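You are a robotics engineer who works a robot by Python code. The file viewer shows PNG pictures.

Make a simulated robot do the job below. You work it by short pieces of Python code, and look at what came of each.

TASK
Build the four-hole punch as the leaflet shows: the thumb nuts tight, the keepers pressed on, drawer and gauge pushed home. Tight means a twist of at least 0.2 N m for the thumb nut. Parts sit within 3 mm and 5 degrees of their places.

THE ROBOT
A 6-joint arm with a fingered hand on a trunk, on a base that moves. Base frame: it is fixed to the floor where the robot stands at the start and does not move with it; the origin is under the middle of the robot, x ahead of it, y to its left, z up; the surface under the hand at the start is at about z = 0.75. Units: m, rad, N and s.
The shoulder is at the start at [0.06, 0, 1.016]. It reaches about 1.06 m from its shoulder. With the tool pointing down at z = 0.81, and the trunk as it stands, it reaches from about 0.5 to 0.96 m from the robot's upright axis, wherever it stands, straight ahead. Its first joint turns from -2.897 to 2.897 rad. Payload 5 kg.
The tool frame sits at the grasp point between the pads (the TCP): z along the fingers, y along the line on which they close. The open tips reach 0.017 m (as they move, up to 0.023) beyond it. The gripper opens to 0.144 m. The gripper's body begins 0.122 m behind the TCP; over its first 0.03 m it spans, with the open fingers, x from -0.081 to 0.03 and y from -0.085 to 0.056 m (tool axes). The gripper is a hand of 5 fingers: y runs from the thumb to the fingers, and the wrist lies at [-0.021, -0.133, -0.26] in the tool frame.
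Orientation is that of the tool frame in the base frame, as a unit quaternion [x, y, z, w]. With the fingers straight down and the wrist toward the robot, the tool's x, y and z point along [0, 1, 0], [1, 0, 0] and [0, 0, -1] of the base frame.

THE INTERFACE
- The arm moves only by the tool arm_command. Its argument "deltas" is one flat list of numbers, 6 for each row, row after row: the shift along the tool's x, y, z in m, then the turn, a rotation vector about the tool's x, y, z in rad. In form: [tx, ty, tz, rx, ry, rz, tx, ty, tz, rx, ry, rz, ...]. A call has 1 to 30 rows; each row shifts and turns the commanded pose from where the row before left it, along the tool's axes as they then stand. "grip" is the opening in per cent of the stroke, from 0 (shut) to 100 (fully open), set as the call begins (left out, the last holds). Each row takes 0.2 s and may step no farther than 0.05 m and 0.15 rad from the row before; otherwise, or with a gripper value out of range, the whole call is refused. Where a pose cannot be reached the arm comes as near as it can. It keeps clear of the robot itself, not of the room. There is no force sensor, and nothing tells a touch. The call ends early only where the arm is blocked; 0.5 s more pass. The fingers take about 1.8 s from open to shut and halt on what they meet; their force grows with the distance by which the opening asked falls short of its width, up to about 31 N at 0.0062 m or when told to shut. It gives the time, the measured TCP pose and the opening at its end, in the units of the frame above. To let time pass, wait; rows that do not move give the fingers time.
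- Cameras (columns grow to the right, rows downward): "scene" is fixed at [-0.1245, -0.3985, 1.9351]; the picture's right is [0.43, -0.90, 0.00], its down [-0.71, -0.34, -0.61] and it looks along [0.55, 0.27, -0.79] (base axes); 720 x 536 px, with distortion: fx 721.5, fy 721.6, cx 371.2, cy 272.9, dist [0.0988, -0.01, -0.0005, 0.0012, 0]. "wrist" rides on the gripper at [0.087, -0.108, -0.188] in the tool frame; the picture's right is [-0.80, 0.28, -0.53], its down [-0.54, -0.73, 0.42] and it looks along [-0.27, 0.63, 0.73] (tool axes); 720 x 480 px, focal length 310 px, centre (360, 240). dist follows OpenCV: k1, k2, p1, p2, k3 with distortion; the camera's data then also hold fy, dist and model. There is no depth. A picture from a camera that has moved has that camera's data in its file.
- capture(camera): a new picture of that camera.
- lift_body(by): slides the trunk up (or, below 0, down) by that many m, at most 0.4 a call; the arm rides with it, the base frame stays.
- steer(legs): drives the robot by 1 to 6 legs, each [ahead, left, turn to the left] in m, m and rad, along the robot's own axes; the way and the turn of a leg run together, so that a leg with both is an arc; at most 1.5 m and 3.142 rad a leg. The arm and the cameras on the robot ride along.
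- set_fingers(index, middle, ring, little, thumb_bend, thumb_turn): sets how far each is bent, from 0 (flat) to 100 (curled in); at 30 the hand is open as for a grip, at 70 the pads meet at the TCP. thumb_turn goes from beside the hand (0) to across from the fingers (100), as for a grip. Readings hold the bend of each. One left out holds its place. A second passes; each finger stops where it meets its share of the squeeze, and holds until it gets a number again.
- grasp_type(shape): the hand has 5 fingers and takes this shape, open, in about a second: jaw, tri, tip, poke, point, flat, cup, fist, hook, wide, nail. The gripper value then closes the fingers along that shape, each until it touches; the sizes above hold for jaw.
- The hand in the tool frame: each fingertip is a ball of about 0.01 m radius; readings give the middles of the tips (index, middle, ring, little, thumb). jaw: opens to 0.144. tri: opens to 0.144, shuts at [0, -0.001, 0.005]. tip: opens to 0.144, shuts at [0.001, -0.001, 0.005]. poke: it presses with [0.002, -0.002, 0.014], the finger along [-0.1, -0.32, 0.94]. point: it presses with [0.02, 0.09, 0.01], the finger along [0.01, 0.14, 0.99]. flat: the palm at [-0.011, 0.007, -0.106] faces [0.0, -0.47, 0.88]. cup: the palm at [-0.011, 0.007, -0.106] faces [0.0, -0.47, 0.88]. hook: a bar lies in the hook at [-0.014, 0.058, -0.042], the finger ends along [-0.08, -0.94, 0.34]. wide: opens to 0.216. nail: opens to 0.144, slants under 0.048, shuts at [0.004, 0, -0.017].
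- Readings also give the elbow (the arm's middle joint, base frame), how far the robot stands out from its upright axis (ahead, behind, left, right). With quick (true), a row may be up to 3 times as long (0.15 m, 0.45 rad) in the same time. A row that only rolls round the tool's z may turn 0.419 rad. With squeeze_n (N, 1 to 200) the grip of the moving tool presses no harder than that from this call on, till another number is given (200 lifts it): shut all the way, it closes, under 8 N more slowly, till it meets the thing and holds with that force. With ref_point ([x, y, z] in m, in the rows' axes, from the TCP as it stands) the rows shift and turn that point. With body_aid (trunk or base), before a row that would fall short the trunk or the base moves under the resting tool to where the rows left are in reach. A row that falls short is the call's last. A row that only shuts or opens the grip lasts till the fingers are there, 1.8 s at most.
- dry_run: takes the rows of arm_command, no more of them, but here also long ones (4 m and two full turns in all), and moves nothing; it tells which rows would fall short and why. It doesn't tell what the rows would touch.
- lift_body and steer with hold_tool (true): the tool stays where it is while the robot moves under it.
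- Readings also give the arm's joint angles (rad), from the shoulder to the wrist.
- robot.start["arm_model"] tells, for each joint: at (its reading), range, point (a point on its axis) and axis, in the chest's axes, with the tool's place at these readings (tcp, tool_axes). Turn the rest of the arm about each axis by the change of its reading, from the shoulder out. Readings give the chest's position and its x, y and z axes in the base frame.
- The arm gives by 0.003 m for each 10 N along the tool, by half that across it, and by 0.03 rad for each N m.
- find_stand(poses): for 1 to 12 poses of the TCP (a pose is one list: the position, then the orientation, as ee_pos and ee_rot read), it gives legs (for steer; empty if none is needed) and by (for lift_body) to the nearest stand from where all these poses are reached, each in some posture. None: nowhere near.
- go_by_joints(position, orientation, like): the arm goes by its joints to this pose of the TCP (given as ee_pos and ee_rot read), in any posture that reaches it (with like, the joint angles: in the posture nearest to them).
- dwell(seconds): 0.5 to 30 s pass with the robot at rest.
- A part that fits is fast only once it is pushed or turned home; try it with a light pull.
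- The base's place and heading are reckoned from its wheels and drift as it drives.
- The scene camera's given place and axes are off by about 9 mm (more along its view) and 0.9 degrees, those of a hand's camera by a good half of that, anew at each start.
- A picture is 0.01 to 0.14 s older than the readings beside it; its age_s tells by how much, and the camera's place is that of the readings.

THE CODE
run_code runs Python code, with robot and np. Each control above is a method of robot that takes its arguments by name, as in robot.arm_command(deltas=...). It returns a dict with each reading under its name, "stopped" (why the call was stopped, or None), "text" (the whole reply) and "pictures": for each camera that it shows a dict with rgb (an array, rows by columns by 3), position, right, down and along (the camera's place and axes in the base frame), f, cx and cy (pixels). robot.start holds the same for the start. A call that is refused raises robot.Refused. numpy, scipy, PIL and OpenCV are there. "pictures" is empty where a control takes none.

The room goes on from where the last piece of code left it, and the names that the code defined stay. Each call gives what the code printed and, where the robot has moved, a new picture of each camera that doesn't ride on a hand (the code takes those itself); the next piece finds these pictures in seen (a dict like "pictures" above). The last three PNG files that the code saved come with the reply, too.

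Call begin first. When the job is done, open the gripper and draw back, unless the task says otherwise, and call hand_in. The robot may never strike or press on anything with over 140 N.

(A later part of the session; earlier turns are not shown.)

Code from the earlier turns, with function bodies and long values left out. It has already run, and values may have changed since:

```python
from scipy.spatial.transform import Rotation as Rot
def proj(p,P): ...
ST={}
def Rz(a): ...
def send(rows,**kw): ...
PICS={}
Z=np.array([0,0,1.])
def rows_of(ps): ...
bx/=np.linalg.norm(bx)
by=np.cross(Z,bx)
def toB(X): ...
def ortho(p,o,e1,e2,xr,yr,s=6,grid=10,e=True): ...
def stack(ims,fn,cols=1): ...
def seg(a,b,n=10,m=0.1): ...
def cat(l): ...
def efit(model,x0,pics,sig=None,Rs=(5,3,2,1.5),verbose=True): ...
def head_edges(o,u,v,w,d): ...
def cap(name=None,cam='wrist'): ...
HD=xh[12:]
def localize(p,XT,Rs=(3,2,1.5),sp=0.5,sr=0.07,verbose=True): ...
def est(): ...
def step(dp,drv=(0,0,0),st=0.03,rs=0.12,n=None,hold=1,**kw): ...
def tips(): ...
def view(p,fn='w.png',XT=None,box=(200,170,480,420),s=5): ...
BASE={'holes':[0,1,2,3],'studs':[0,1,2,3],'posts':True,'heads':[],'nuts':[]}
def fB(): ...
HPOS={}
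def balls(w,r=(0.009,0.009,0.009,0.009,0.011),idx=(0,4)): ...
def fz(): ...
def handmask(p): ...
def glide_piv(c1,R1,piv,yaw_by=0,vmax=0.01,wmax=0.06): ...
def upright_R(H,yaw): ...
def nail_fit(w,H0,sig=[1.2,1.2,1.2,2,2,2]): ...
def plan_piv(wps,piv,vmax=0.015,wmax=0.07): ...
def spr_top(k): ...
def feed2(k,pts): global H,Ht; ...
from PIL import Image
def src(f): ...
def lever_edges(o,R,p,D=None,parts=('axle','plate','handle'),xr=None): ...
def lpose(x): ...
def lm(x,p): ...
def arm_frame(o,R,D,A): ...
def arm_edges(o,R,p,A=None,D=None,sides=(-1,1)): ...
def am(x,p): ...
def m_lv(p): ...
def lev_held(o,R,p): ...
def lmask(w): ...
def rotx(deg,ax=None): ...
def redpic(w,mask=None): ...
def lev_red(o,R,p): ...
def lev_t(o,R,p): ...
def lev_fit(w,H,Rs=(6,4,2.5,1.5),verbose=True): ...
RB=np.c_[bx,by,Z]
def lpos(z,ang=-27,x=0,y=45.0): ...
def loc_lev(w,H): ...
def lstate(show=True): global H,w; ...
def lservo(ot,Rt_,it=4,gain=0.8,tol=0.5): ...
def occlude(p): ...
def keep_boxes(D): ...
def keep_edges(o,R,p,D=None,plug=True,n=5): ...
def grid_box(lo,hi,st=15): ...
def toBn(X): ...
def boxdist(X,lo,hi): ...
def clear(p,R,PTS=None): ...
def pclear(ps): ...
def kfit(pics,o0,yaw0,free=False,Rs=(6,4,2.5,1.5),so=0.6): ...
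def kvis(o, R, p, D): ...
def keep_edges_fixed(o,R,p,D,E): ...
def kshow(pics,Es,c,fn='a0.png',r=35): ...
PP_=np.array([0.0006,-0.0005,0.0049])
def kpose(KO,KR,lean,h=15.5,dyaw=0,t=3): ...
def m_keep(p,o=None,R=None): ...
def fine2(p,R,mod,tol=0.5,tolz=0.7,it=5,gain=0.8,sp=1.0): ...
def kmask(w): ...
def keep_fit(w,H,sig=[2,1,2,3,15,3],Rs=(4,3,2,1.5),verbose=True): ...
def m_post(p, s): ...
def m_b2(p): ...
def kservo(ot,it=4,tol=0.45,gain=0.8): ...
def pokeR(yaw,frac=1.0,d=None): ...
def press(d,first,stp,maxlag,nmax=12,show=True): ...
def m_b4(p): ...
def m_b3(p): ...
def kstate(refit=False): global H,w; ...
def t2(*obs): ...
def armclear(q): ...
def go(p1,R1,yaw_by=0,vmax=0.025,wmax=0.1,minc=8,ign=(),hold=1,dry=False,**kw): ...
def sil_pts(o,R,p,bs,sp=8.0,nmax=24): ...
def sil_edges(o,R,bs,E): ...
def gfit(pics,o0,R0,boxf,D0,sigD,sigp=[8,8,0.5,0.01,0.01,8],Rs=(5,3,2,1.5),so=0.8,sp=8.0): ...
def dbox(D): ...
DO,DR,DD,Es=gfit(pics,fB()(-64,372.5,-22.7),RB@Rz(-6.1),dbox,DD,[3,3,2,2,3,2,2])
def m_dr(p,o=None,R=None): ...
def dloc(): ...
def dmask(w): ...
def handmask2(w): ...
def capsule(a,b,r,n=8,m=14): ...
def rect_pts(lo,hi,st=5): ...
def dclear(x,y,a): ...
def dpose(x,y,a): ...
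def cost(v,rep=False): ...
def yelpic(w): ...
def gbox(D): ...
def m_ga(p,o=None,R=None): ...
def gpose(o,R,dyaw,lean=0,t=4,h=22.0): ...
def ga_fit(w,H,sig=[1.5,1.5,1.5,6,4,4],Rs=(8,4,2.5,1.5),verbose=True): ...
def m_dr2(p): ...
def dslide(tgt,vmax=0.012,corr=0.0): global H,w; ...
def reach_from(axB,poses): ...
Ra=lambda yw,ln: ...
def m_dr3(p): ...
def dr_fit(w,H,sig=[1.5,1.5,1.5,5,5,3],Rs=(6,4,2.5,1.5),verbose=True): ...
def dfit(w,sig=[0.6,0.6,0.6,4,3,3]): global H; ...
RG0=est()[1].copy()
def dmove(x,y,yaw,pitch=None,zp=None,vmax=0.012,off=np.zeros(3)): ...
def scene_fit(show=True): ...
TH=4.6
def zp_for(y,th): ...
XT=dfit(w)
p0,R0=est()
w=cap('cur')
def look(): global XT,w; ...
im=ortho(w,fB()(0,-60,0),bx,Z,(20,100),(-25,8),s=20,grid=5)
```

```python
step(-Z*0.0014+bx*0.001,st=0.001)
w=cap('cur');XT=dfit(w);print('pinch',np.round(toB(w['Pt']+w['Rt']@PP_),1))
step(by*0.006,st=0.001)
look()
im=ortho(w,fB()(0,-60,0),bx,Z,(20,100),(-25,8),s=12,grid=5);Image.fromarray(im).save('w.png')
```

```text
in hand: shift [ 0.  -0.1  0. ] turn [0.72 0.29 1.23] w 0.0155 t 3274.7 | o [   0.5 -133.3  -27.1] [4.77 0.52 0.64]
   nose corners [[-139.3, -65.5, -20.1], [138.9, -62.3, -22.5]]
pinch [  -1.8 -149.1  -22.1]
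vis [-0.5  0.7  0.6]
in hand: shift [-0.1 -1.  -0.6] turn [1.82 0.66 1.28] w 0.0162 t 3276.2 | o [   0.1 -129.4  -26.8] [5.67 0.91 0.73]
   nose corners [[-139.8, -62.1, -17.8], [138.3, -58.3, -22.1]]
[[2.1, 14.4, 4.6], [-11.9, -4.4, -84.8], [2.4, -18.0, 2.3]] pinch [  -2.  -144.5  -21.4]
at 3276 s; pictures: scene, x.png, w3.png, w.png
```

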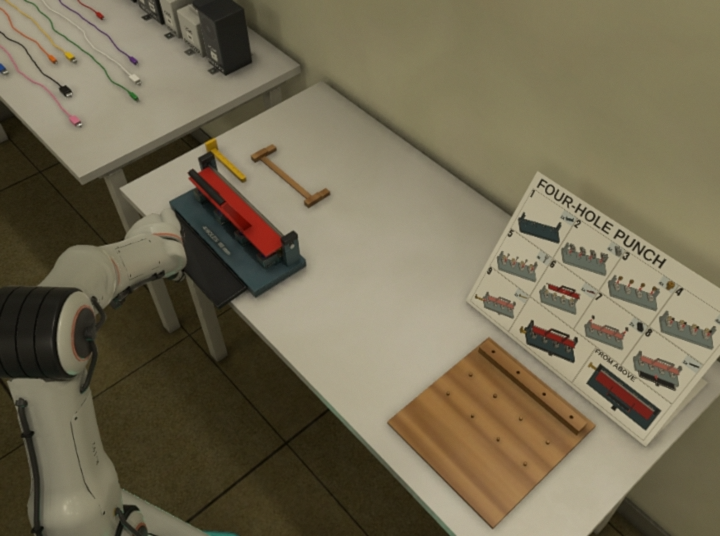

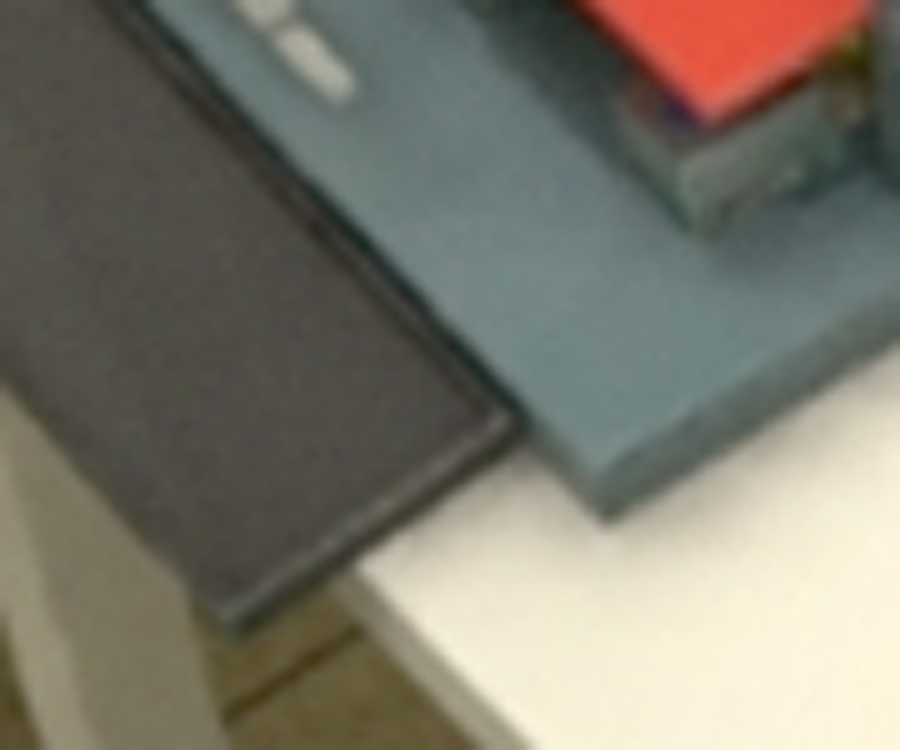

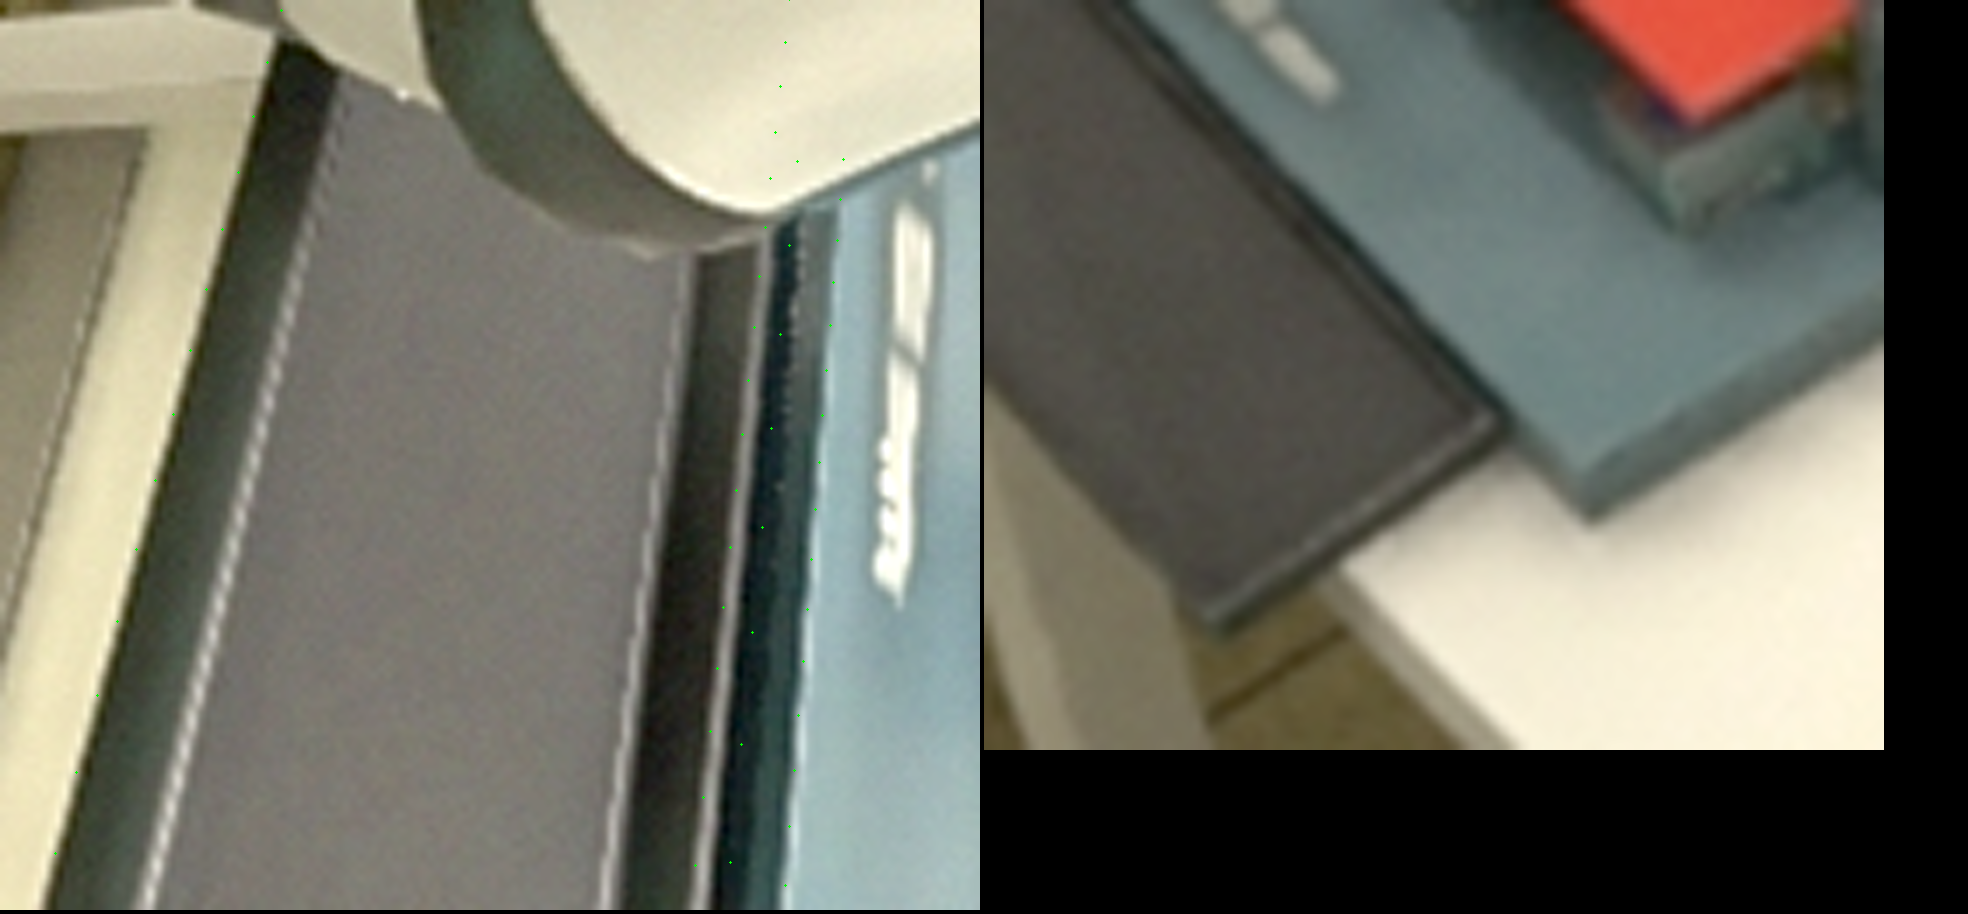

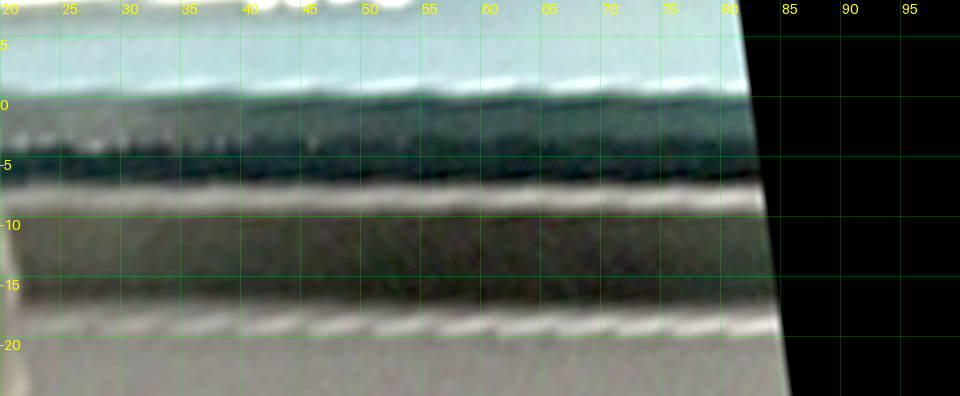

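```python
wb=w
step(-by*0.0035,st=0.001)
w=cap('cur');XT=dfit(w);print(tips(),'pinch',np.round(toB(w['Pt']+w['Rt']@PP_),1))
a=view(wb,'x.png',balls(wb),box=(310,260,410,380),s=9);b=view(w,'x.png',cat([XT,balls(w)]),box=(310,260,410,380),s=9)
stack([a,b],'w.png',2)
```

```text
in hand: shift [-0.1 -0.7 -0.5] turn [2.91 0.42 1.14] w 0.016 t 3277.3 | o [  -0.2 -130.4  -26.8] [6.9  0.65 0.49]
   nose corners [[-139.8, -62.6, -17.0], [138.4, -60.0, -20.0]]
[[2.1, 14.4, 4.6], [-11.9, -4.4, -84.8], [0.5, -19.0, 2.6]] pinch [  -2.3 -145.8  -21.9]
at 3277 s; pictures: scene, x.png, w.png
```

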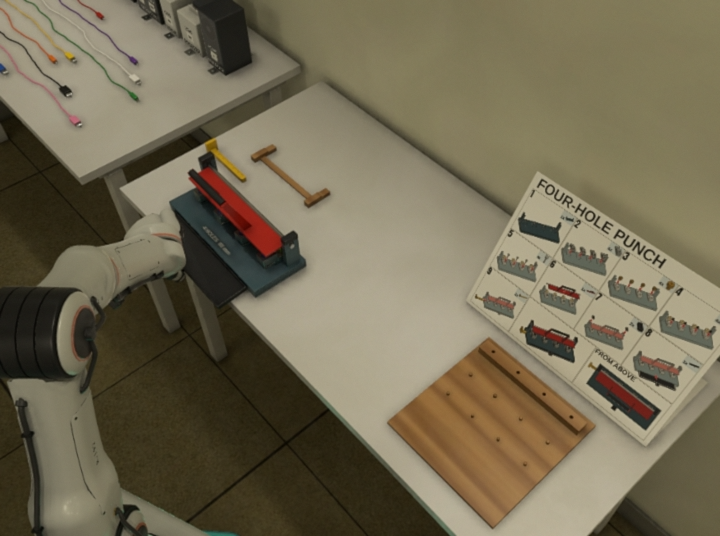

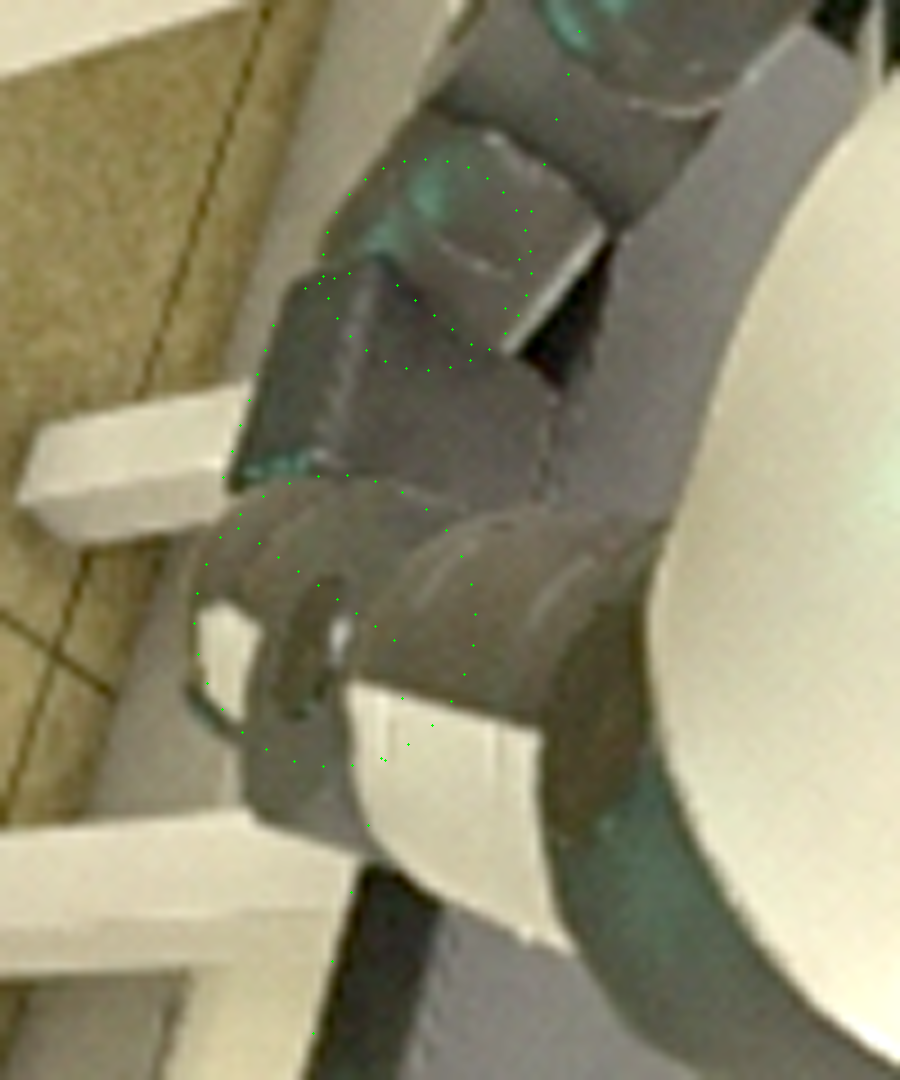

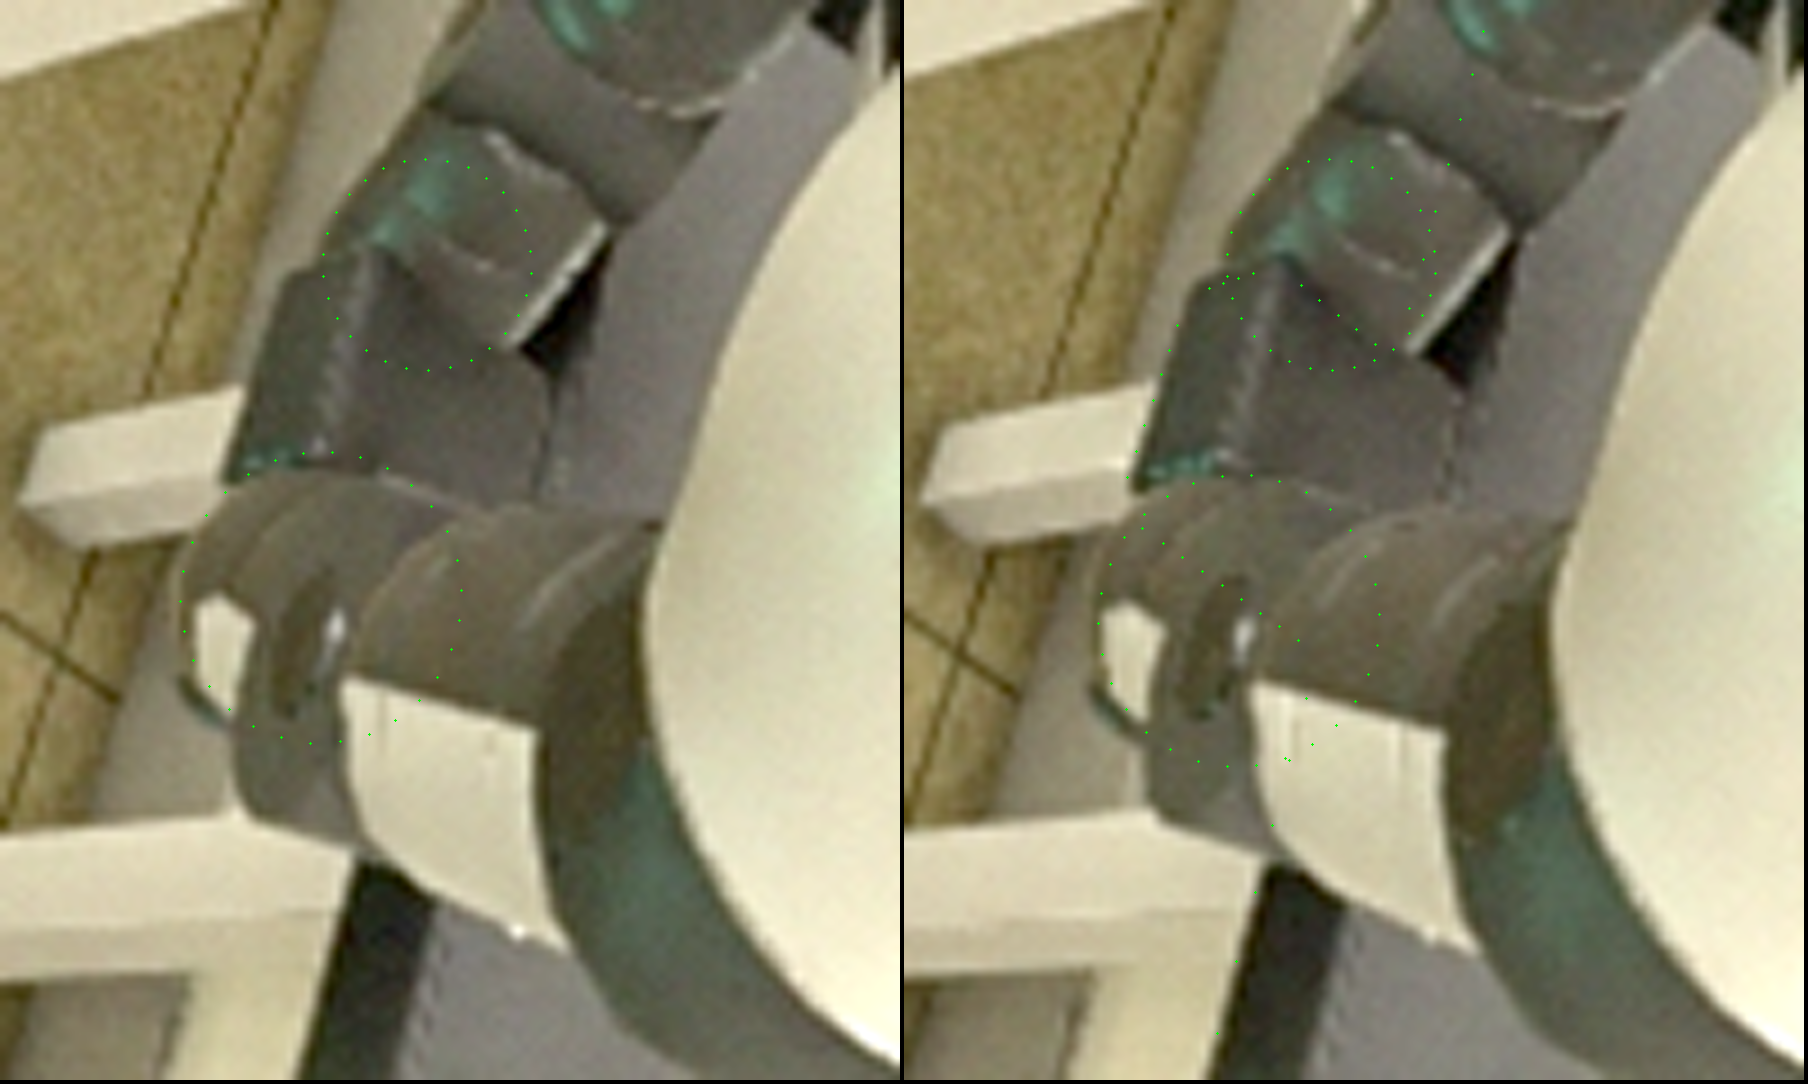

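```python
ims=[]
L=[]
for k,p in PICS.items():
    if 'Pe' not in p: continue
    c=toB(p['position'])
    if c[1]<-150 and p['st']['t']>2600:
        uv=proj(p,fB()(140,-60,-12))[0];uv2=proj(p,fB()(-140,-60,-12))[0]
        print(k,p['st']['t'],np.round(c),np.round(uv),np.round(uv2))
p=PICS['d1'];x=localize(p,m_b3(p),sp=1.0);
Image.fromarray(ortho(p,fB()(0,-60,0),bx,Z,(90,175),(-30,8),s=20,grid=5)).save('w.png')
```

```text
cur 3277.3 [ 115. -290.  125.] [393. 603.] [431. 244.]
d1 3239.2 [ 240. -193.  233.] [131. 182.] [-399. -134.]
d2 3249.9 [ 446. -250.  176.] [402. 214.] [424. 120.]
lv6 2829.0 [ -89. -198.  355.] [344. 457.] [101. 360.]
rl0 3202.4 [ 274. -153.  466.] [184. 252.] [86. 88.]
rl1 3209.2 [ 299. -182.  330.] [283. 288.] [298. 138.]
rl2 3211.4 [ 239. -261.  222.] [333. 357.] [377. 177.]
cur2 3266.2 [ 266. -284.  142.] [423. 352.] [442. 174.]
[-0.82 -0.49  0.62  0.   -0.   -0.06] sd [0.39 0.2  0.63 0.07 0.07 0.06] n 45 med 0.13
at 3277 s; pictures: w.png
```

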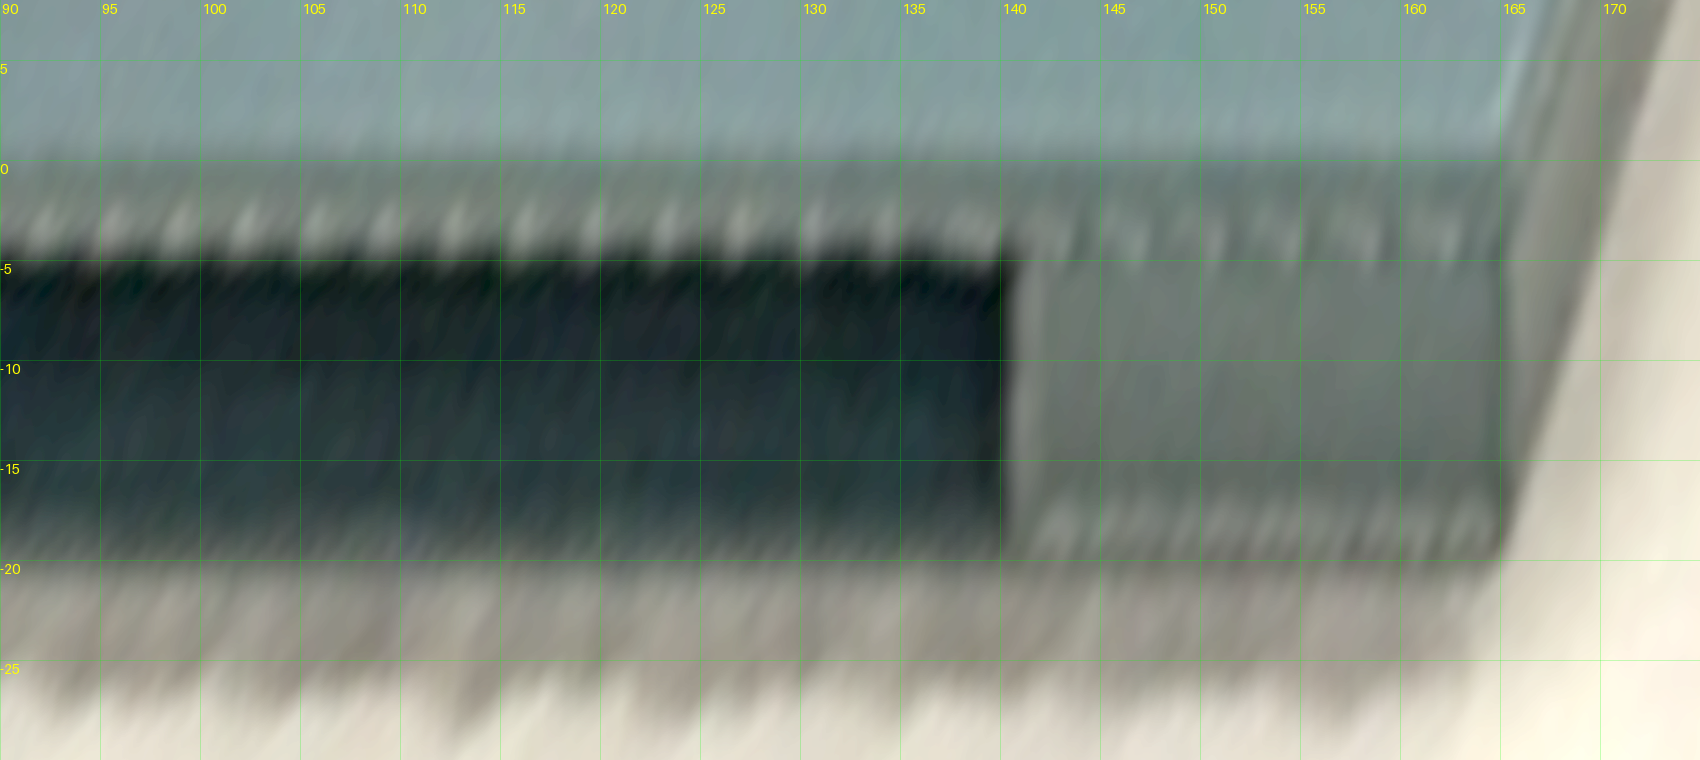

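```python
ZT=-22.0
def seesaw(x):
    # x: xo, yo, yaw, pitch about table edge
    R=Rz(x[2])@RB;o=fB()(x[0],x[1],ZT);e=bx+0.032*by;e/=np.linalg.norm(e);a=fB()(0,-106.4,ZT)
    Q=Rot.from_rotvec(e*np.radians(x[3])).as_matrix();return a+Q@(o-a),Q@R
XS_=np.array([0,-130.4,0.5,6.0])
def sfit(show=True):
    global w,XS_
    w=cap('cur');XH=cat([head_edges(*HPOS[k],HD) for k in BASE['heads']]+[seg(fB()(0,-60,0.5),fB()(110,-60,0.5),20),seg(fB()(0,70,0.5),fB()(110,70,0.5),20)])
    v=localize(w,XH,sp=0.8,verbose=False)
    w['mask']=kmask(w);pp=toB(w['Pt']+w['Rt']@PP_)
    x0=np.array([pp[0]+2.3,pp[1]+15.2,XS_[2],XS_[3]])
    for Rr in((5,3),(2,1.5)):
        o,R=seesaw(x0);E=sil_pts(o,R,w,dbox(DD),sp=4,nmax=50)
        x0=x0+efit(lambda x,p:sil_edges(*seesaw(x0+x),dbox(DD),E),np.zeros(4),[w],sig=[1.5,1.5,2,2],Rs=Rr,verbose=False)
    XS_=x0;o,R=seesaw(x0)
    print('seesaw',np.round(x0,2),'pinch',np.round(pp,1),'in drawer',np.round(R.T@(w['Pt']+w['Rt']@PP_-o)*1e3,1),'nose',np.round([toB(o+R@np.array([s*0.1395,0.0698,0])) for s in(-1,1)],1).tolist())
    if show:
        a=view(w,'x.png',sil_edges(o,R,dbox(DD),E),box=(310,200,450,480),s=4)
        b=ortho(w,fB()(0,-60,0),bx,Z,(20,80),(-25,8),s=12,grid=5)
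        s=cap('sc','scene');c=view(s,'x.png',None,box=(210,260,282,320),s=10)
        stack([b,c],'x.png',1);d=np.array(Image.open('x.png').convert('RGB'));stack([a,d],'w.png',2)
    return o,R
o,R=sfit()
```

```text
seesaw [   1.18 -131.54    0.03    5.94] pinch [  -2.3 -145.   -21.5] in drawer [ -3.3 -13.1   4.5] nose [[-138.5, -62.2, -17.0], [140.5, -62.0, -17.9]]
at 3277 s; pictures: x.png, w.png
```

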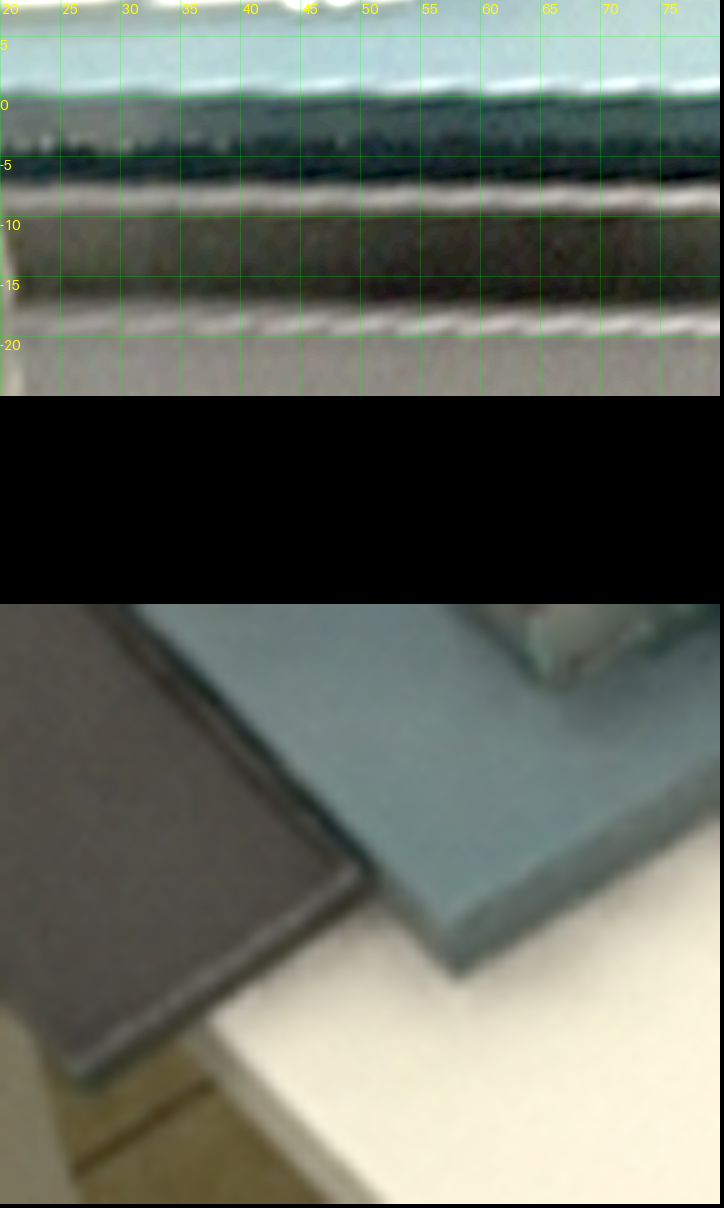

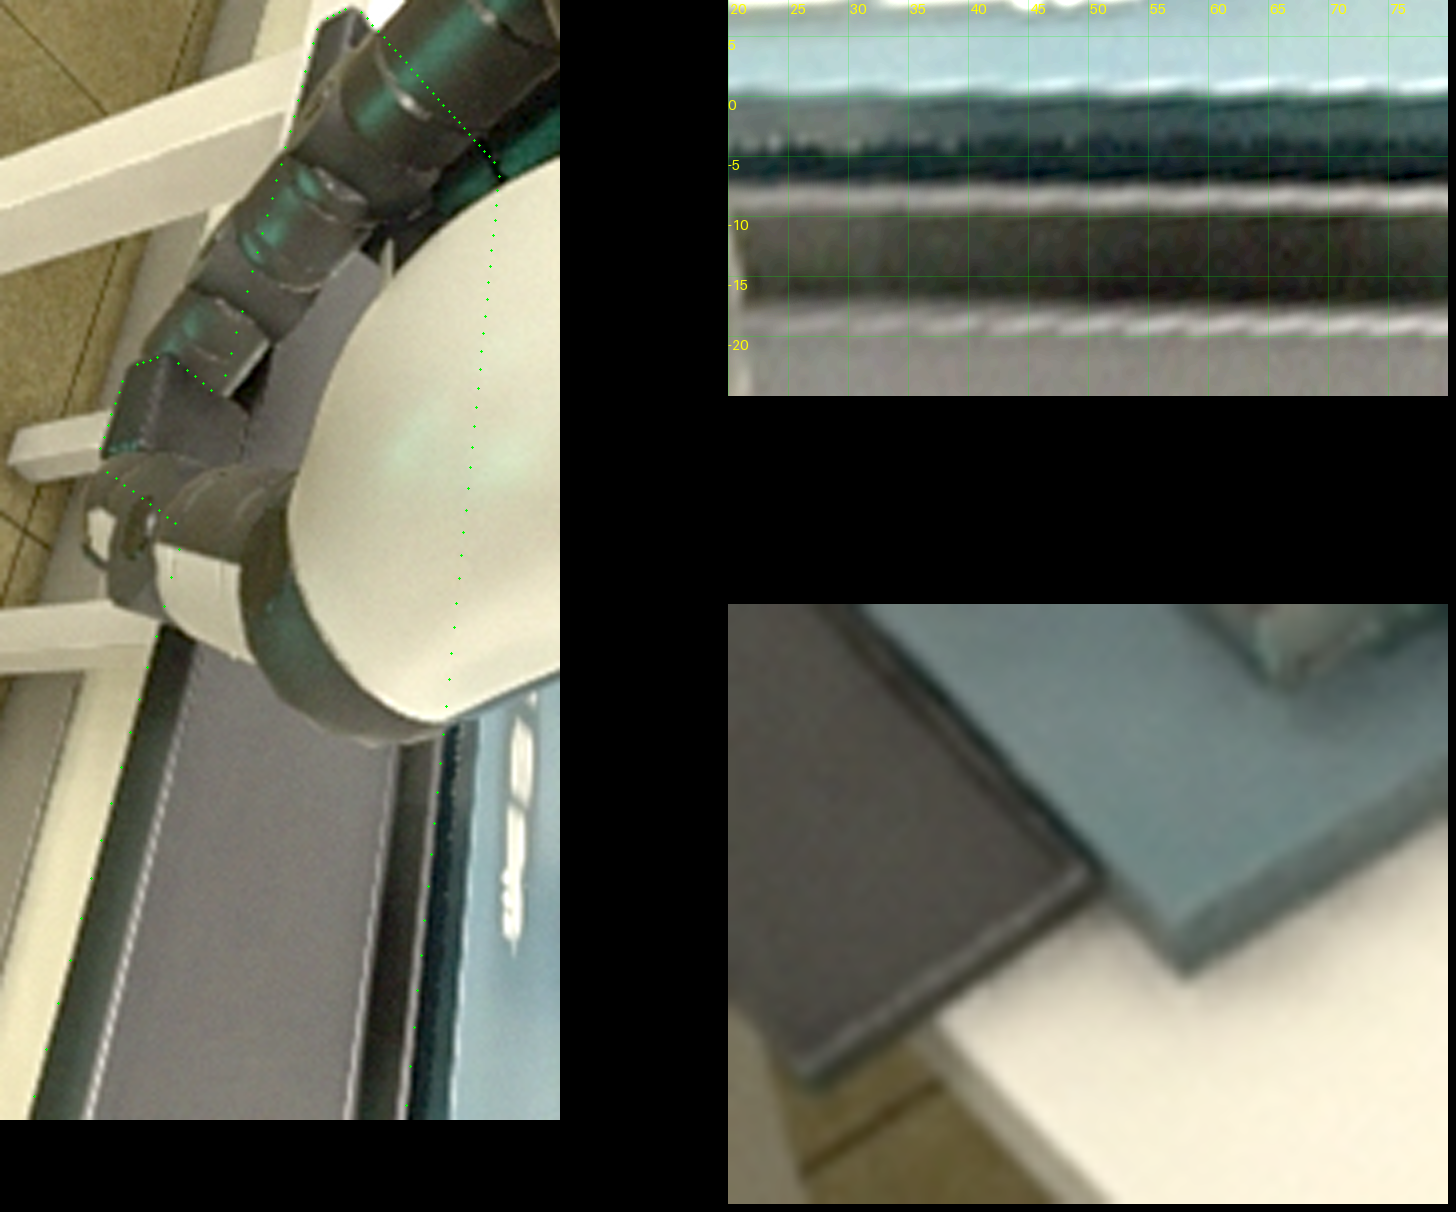

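```python
def hmove(d,yaw=0,pitch=0,n=None,pv=(0,0,0),hold=1):
    # move pinch point (plus pv, B axes mm) by d (B mm), turning about it
    p0,R0=est();piv=PP_+R0.T@(RB@np.array(pv,float))*1e-3;c0=p0+R0@piv;d=RB@np.array(d,float)*1e-3
    rv=Z*np.radians(yaw)+bx*np.radians(pitch)
    n=n or int(np.ceil(max(np.linalg.norm(d)/0.0015,np.linalg.norm(rv)/0.008,1)))
    ps=[]
    for t in np.linspace(0,1,n+1):
        R=Rot.from_rotvec(rv*t).as_matrix()@R0;ps.append((c0+d*t-R@piv,R))
    send(rows_of(ps)+[np.zeros(6)]*hold);p1,R1=est()
    print('moved',np.round((p1+R1@piv-c0)@RB*1e3,1),'of',np.round(d@RB*1e3,1),'rot',np.round(np.degrees(Rot.from_matrix(R1@R0.T).as_rotvec())@RB,2))
hmove([0,-4.5,0])
hmove([-0.3,0,-2.0],yaw=1.3)
o,R=sfit()
```

```text
moved [ 1.  -4.5 -1.1] of [-0.  -4.5  0. ] rot [-0.04 -0.02 -0.09]
moved [-2.1 -1.4 -0.4] of [-0.3  0.  -2. ] rot [ 0.06 -0.08  1.2 ]
seesaw [  -0.25 -135.84    1.15    7.28] pinch [  -3.2 -150.2  -23. ] in drawer [ -3.  -13.9   4.6] nose [[-141.3, -69.4, -16.7], [137.6, -63.7, -17.2]]
at 3279 s; pictures: scene, x.png, w.png
```

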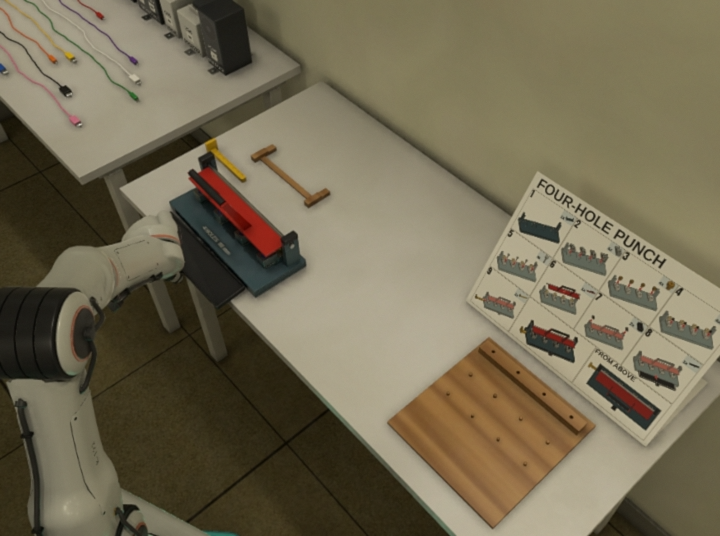

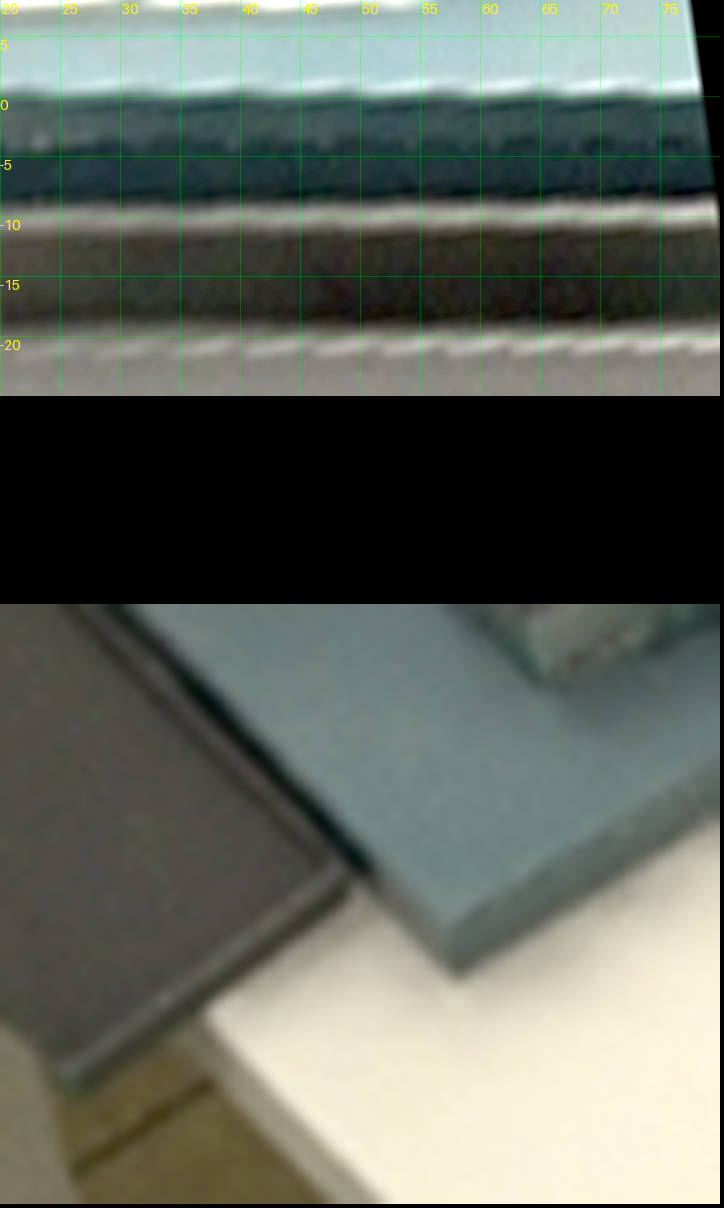

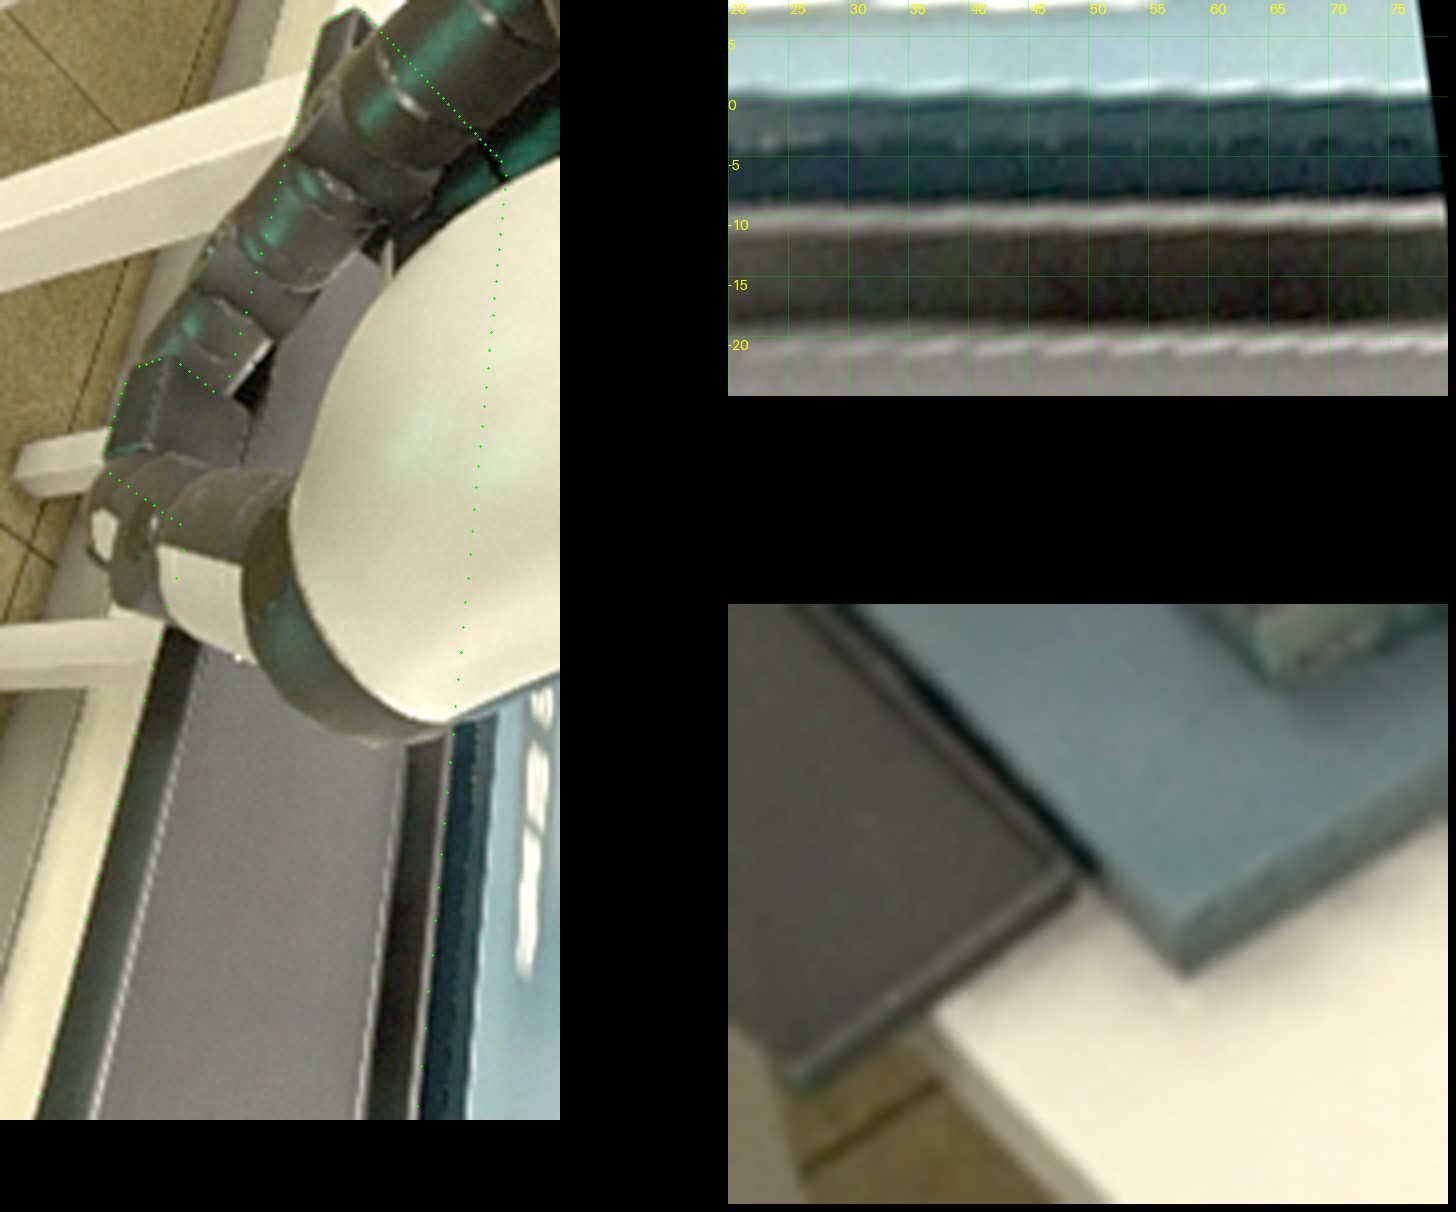

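```python
hmove([0,5,0.3])
o,R=sfit();print(tips())
```

```text
moved [0.7 5.5 0.6] of [0.  5.  0.3] rot [-0.03 -0.08  0.03]
seesaw [  -0.25 -130.79    2.51    6.72] pinch [  -3.  -145.   -22.3] in drawer [ -3.2 -13.7   4.3] nose [[-142.9, -67.6, -17.0], [135.9, -55.4, -16.6]]
[[1.7, 13.7, 5.0], [-11.9, -4.4, -84.8], [-0.6, -18.8, 3.9]]
at 3281 s; pictures: scene, x.png, w.png
```

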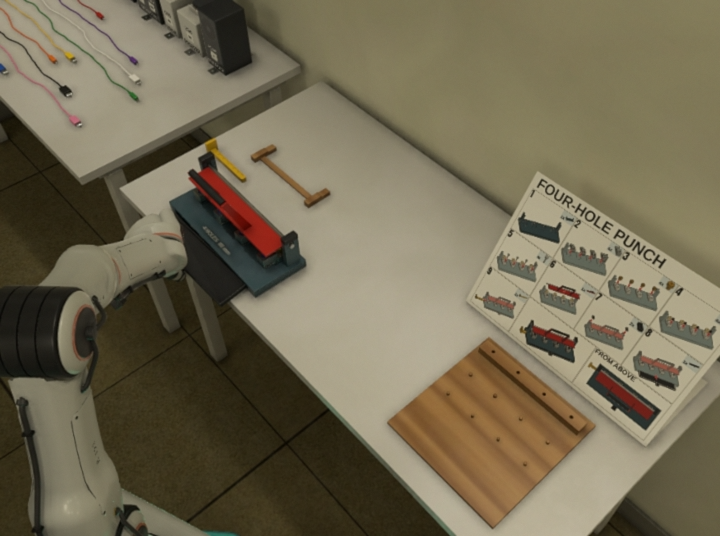

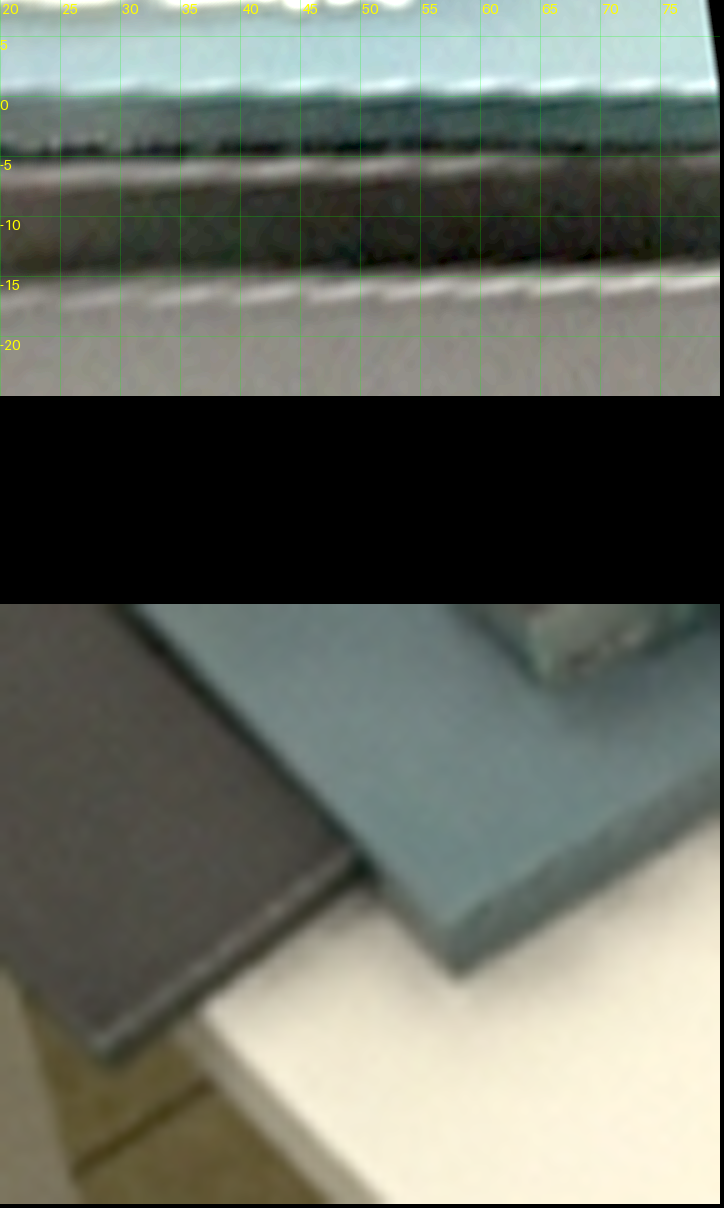

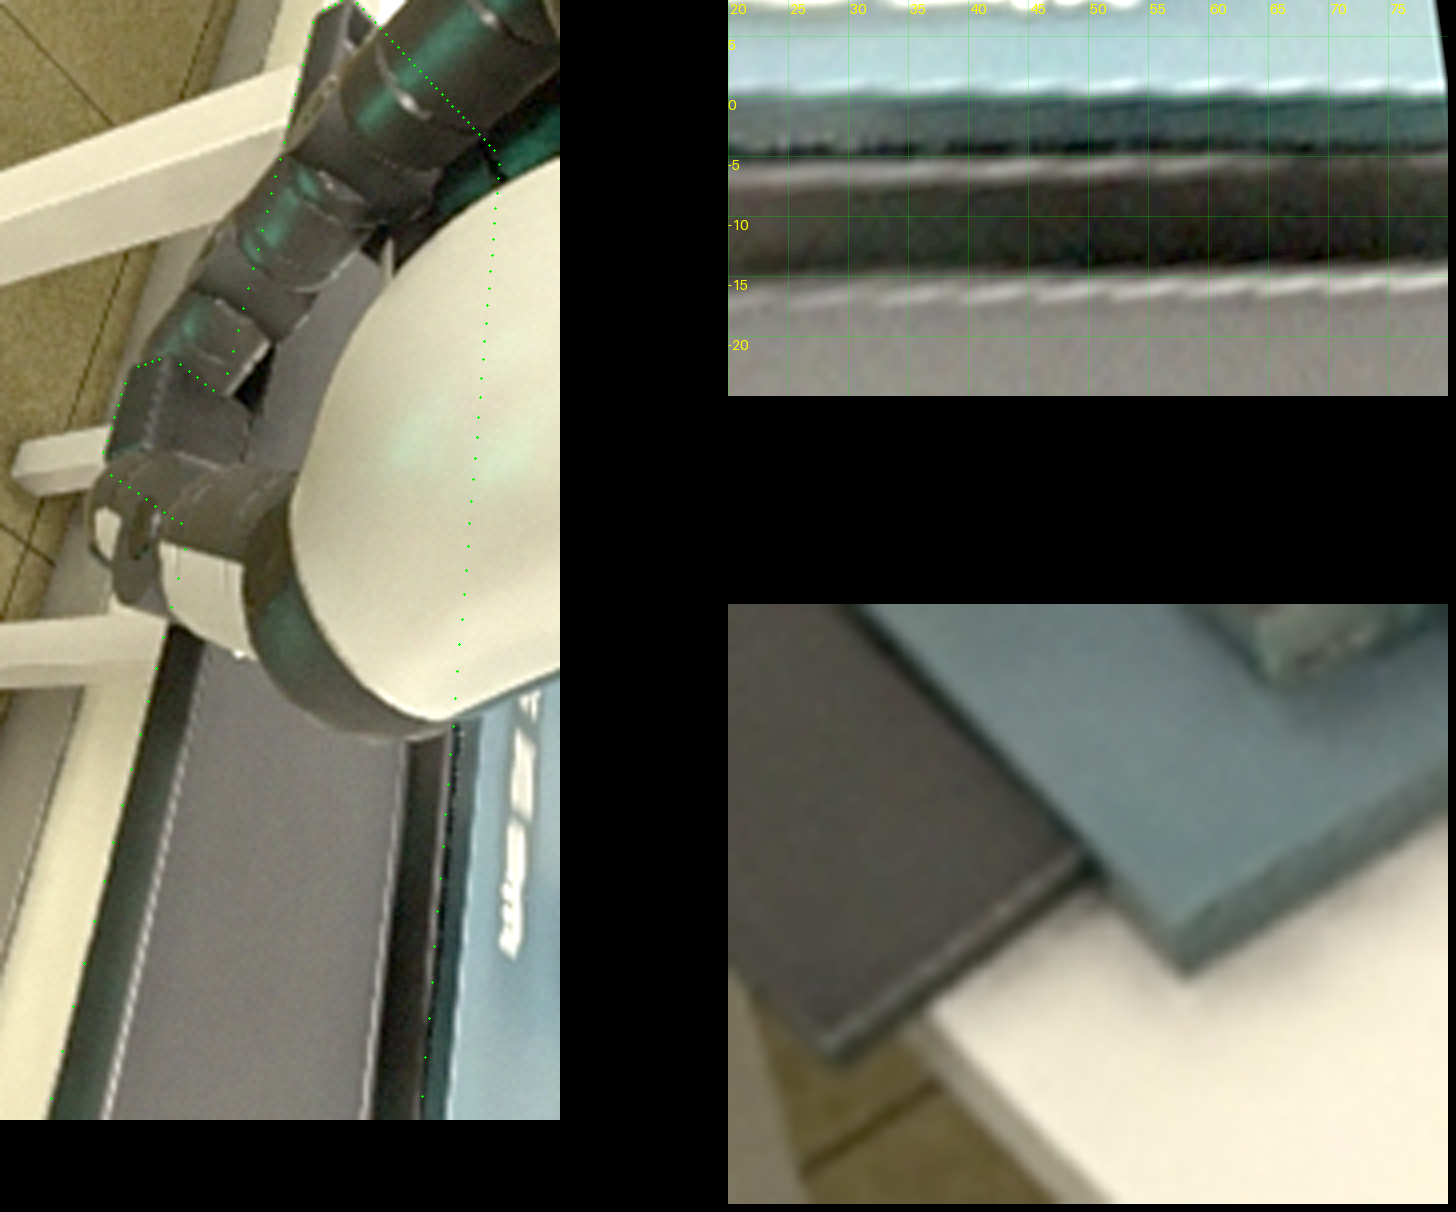

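```python
hmove([1.5,1.5,0.3],yaw=-1.3)
o,R=sfit();print(tips())
```

```text
moved [ 1.8  2.1 -0.8] of [1.5 1.5 0.3] rot [ 0.06  0.18 -1.24]
seesaw [  -0.51 -126.88    1.87   11.65] pinch [  -1.4 -142.8  -21.8] in drawer [ -1.2 -15.    7.6] nose [[-142.4, -62.8, -12.1], [136.5, -53.7, -12.1]]
[[1.4, 13.7, 5.3], [-11.9, -4.4, -84.8], [-0.6, -18.8, 3.9]]
at 3281 s; pictures: scene, x.png, w.png
```

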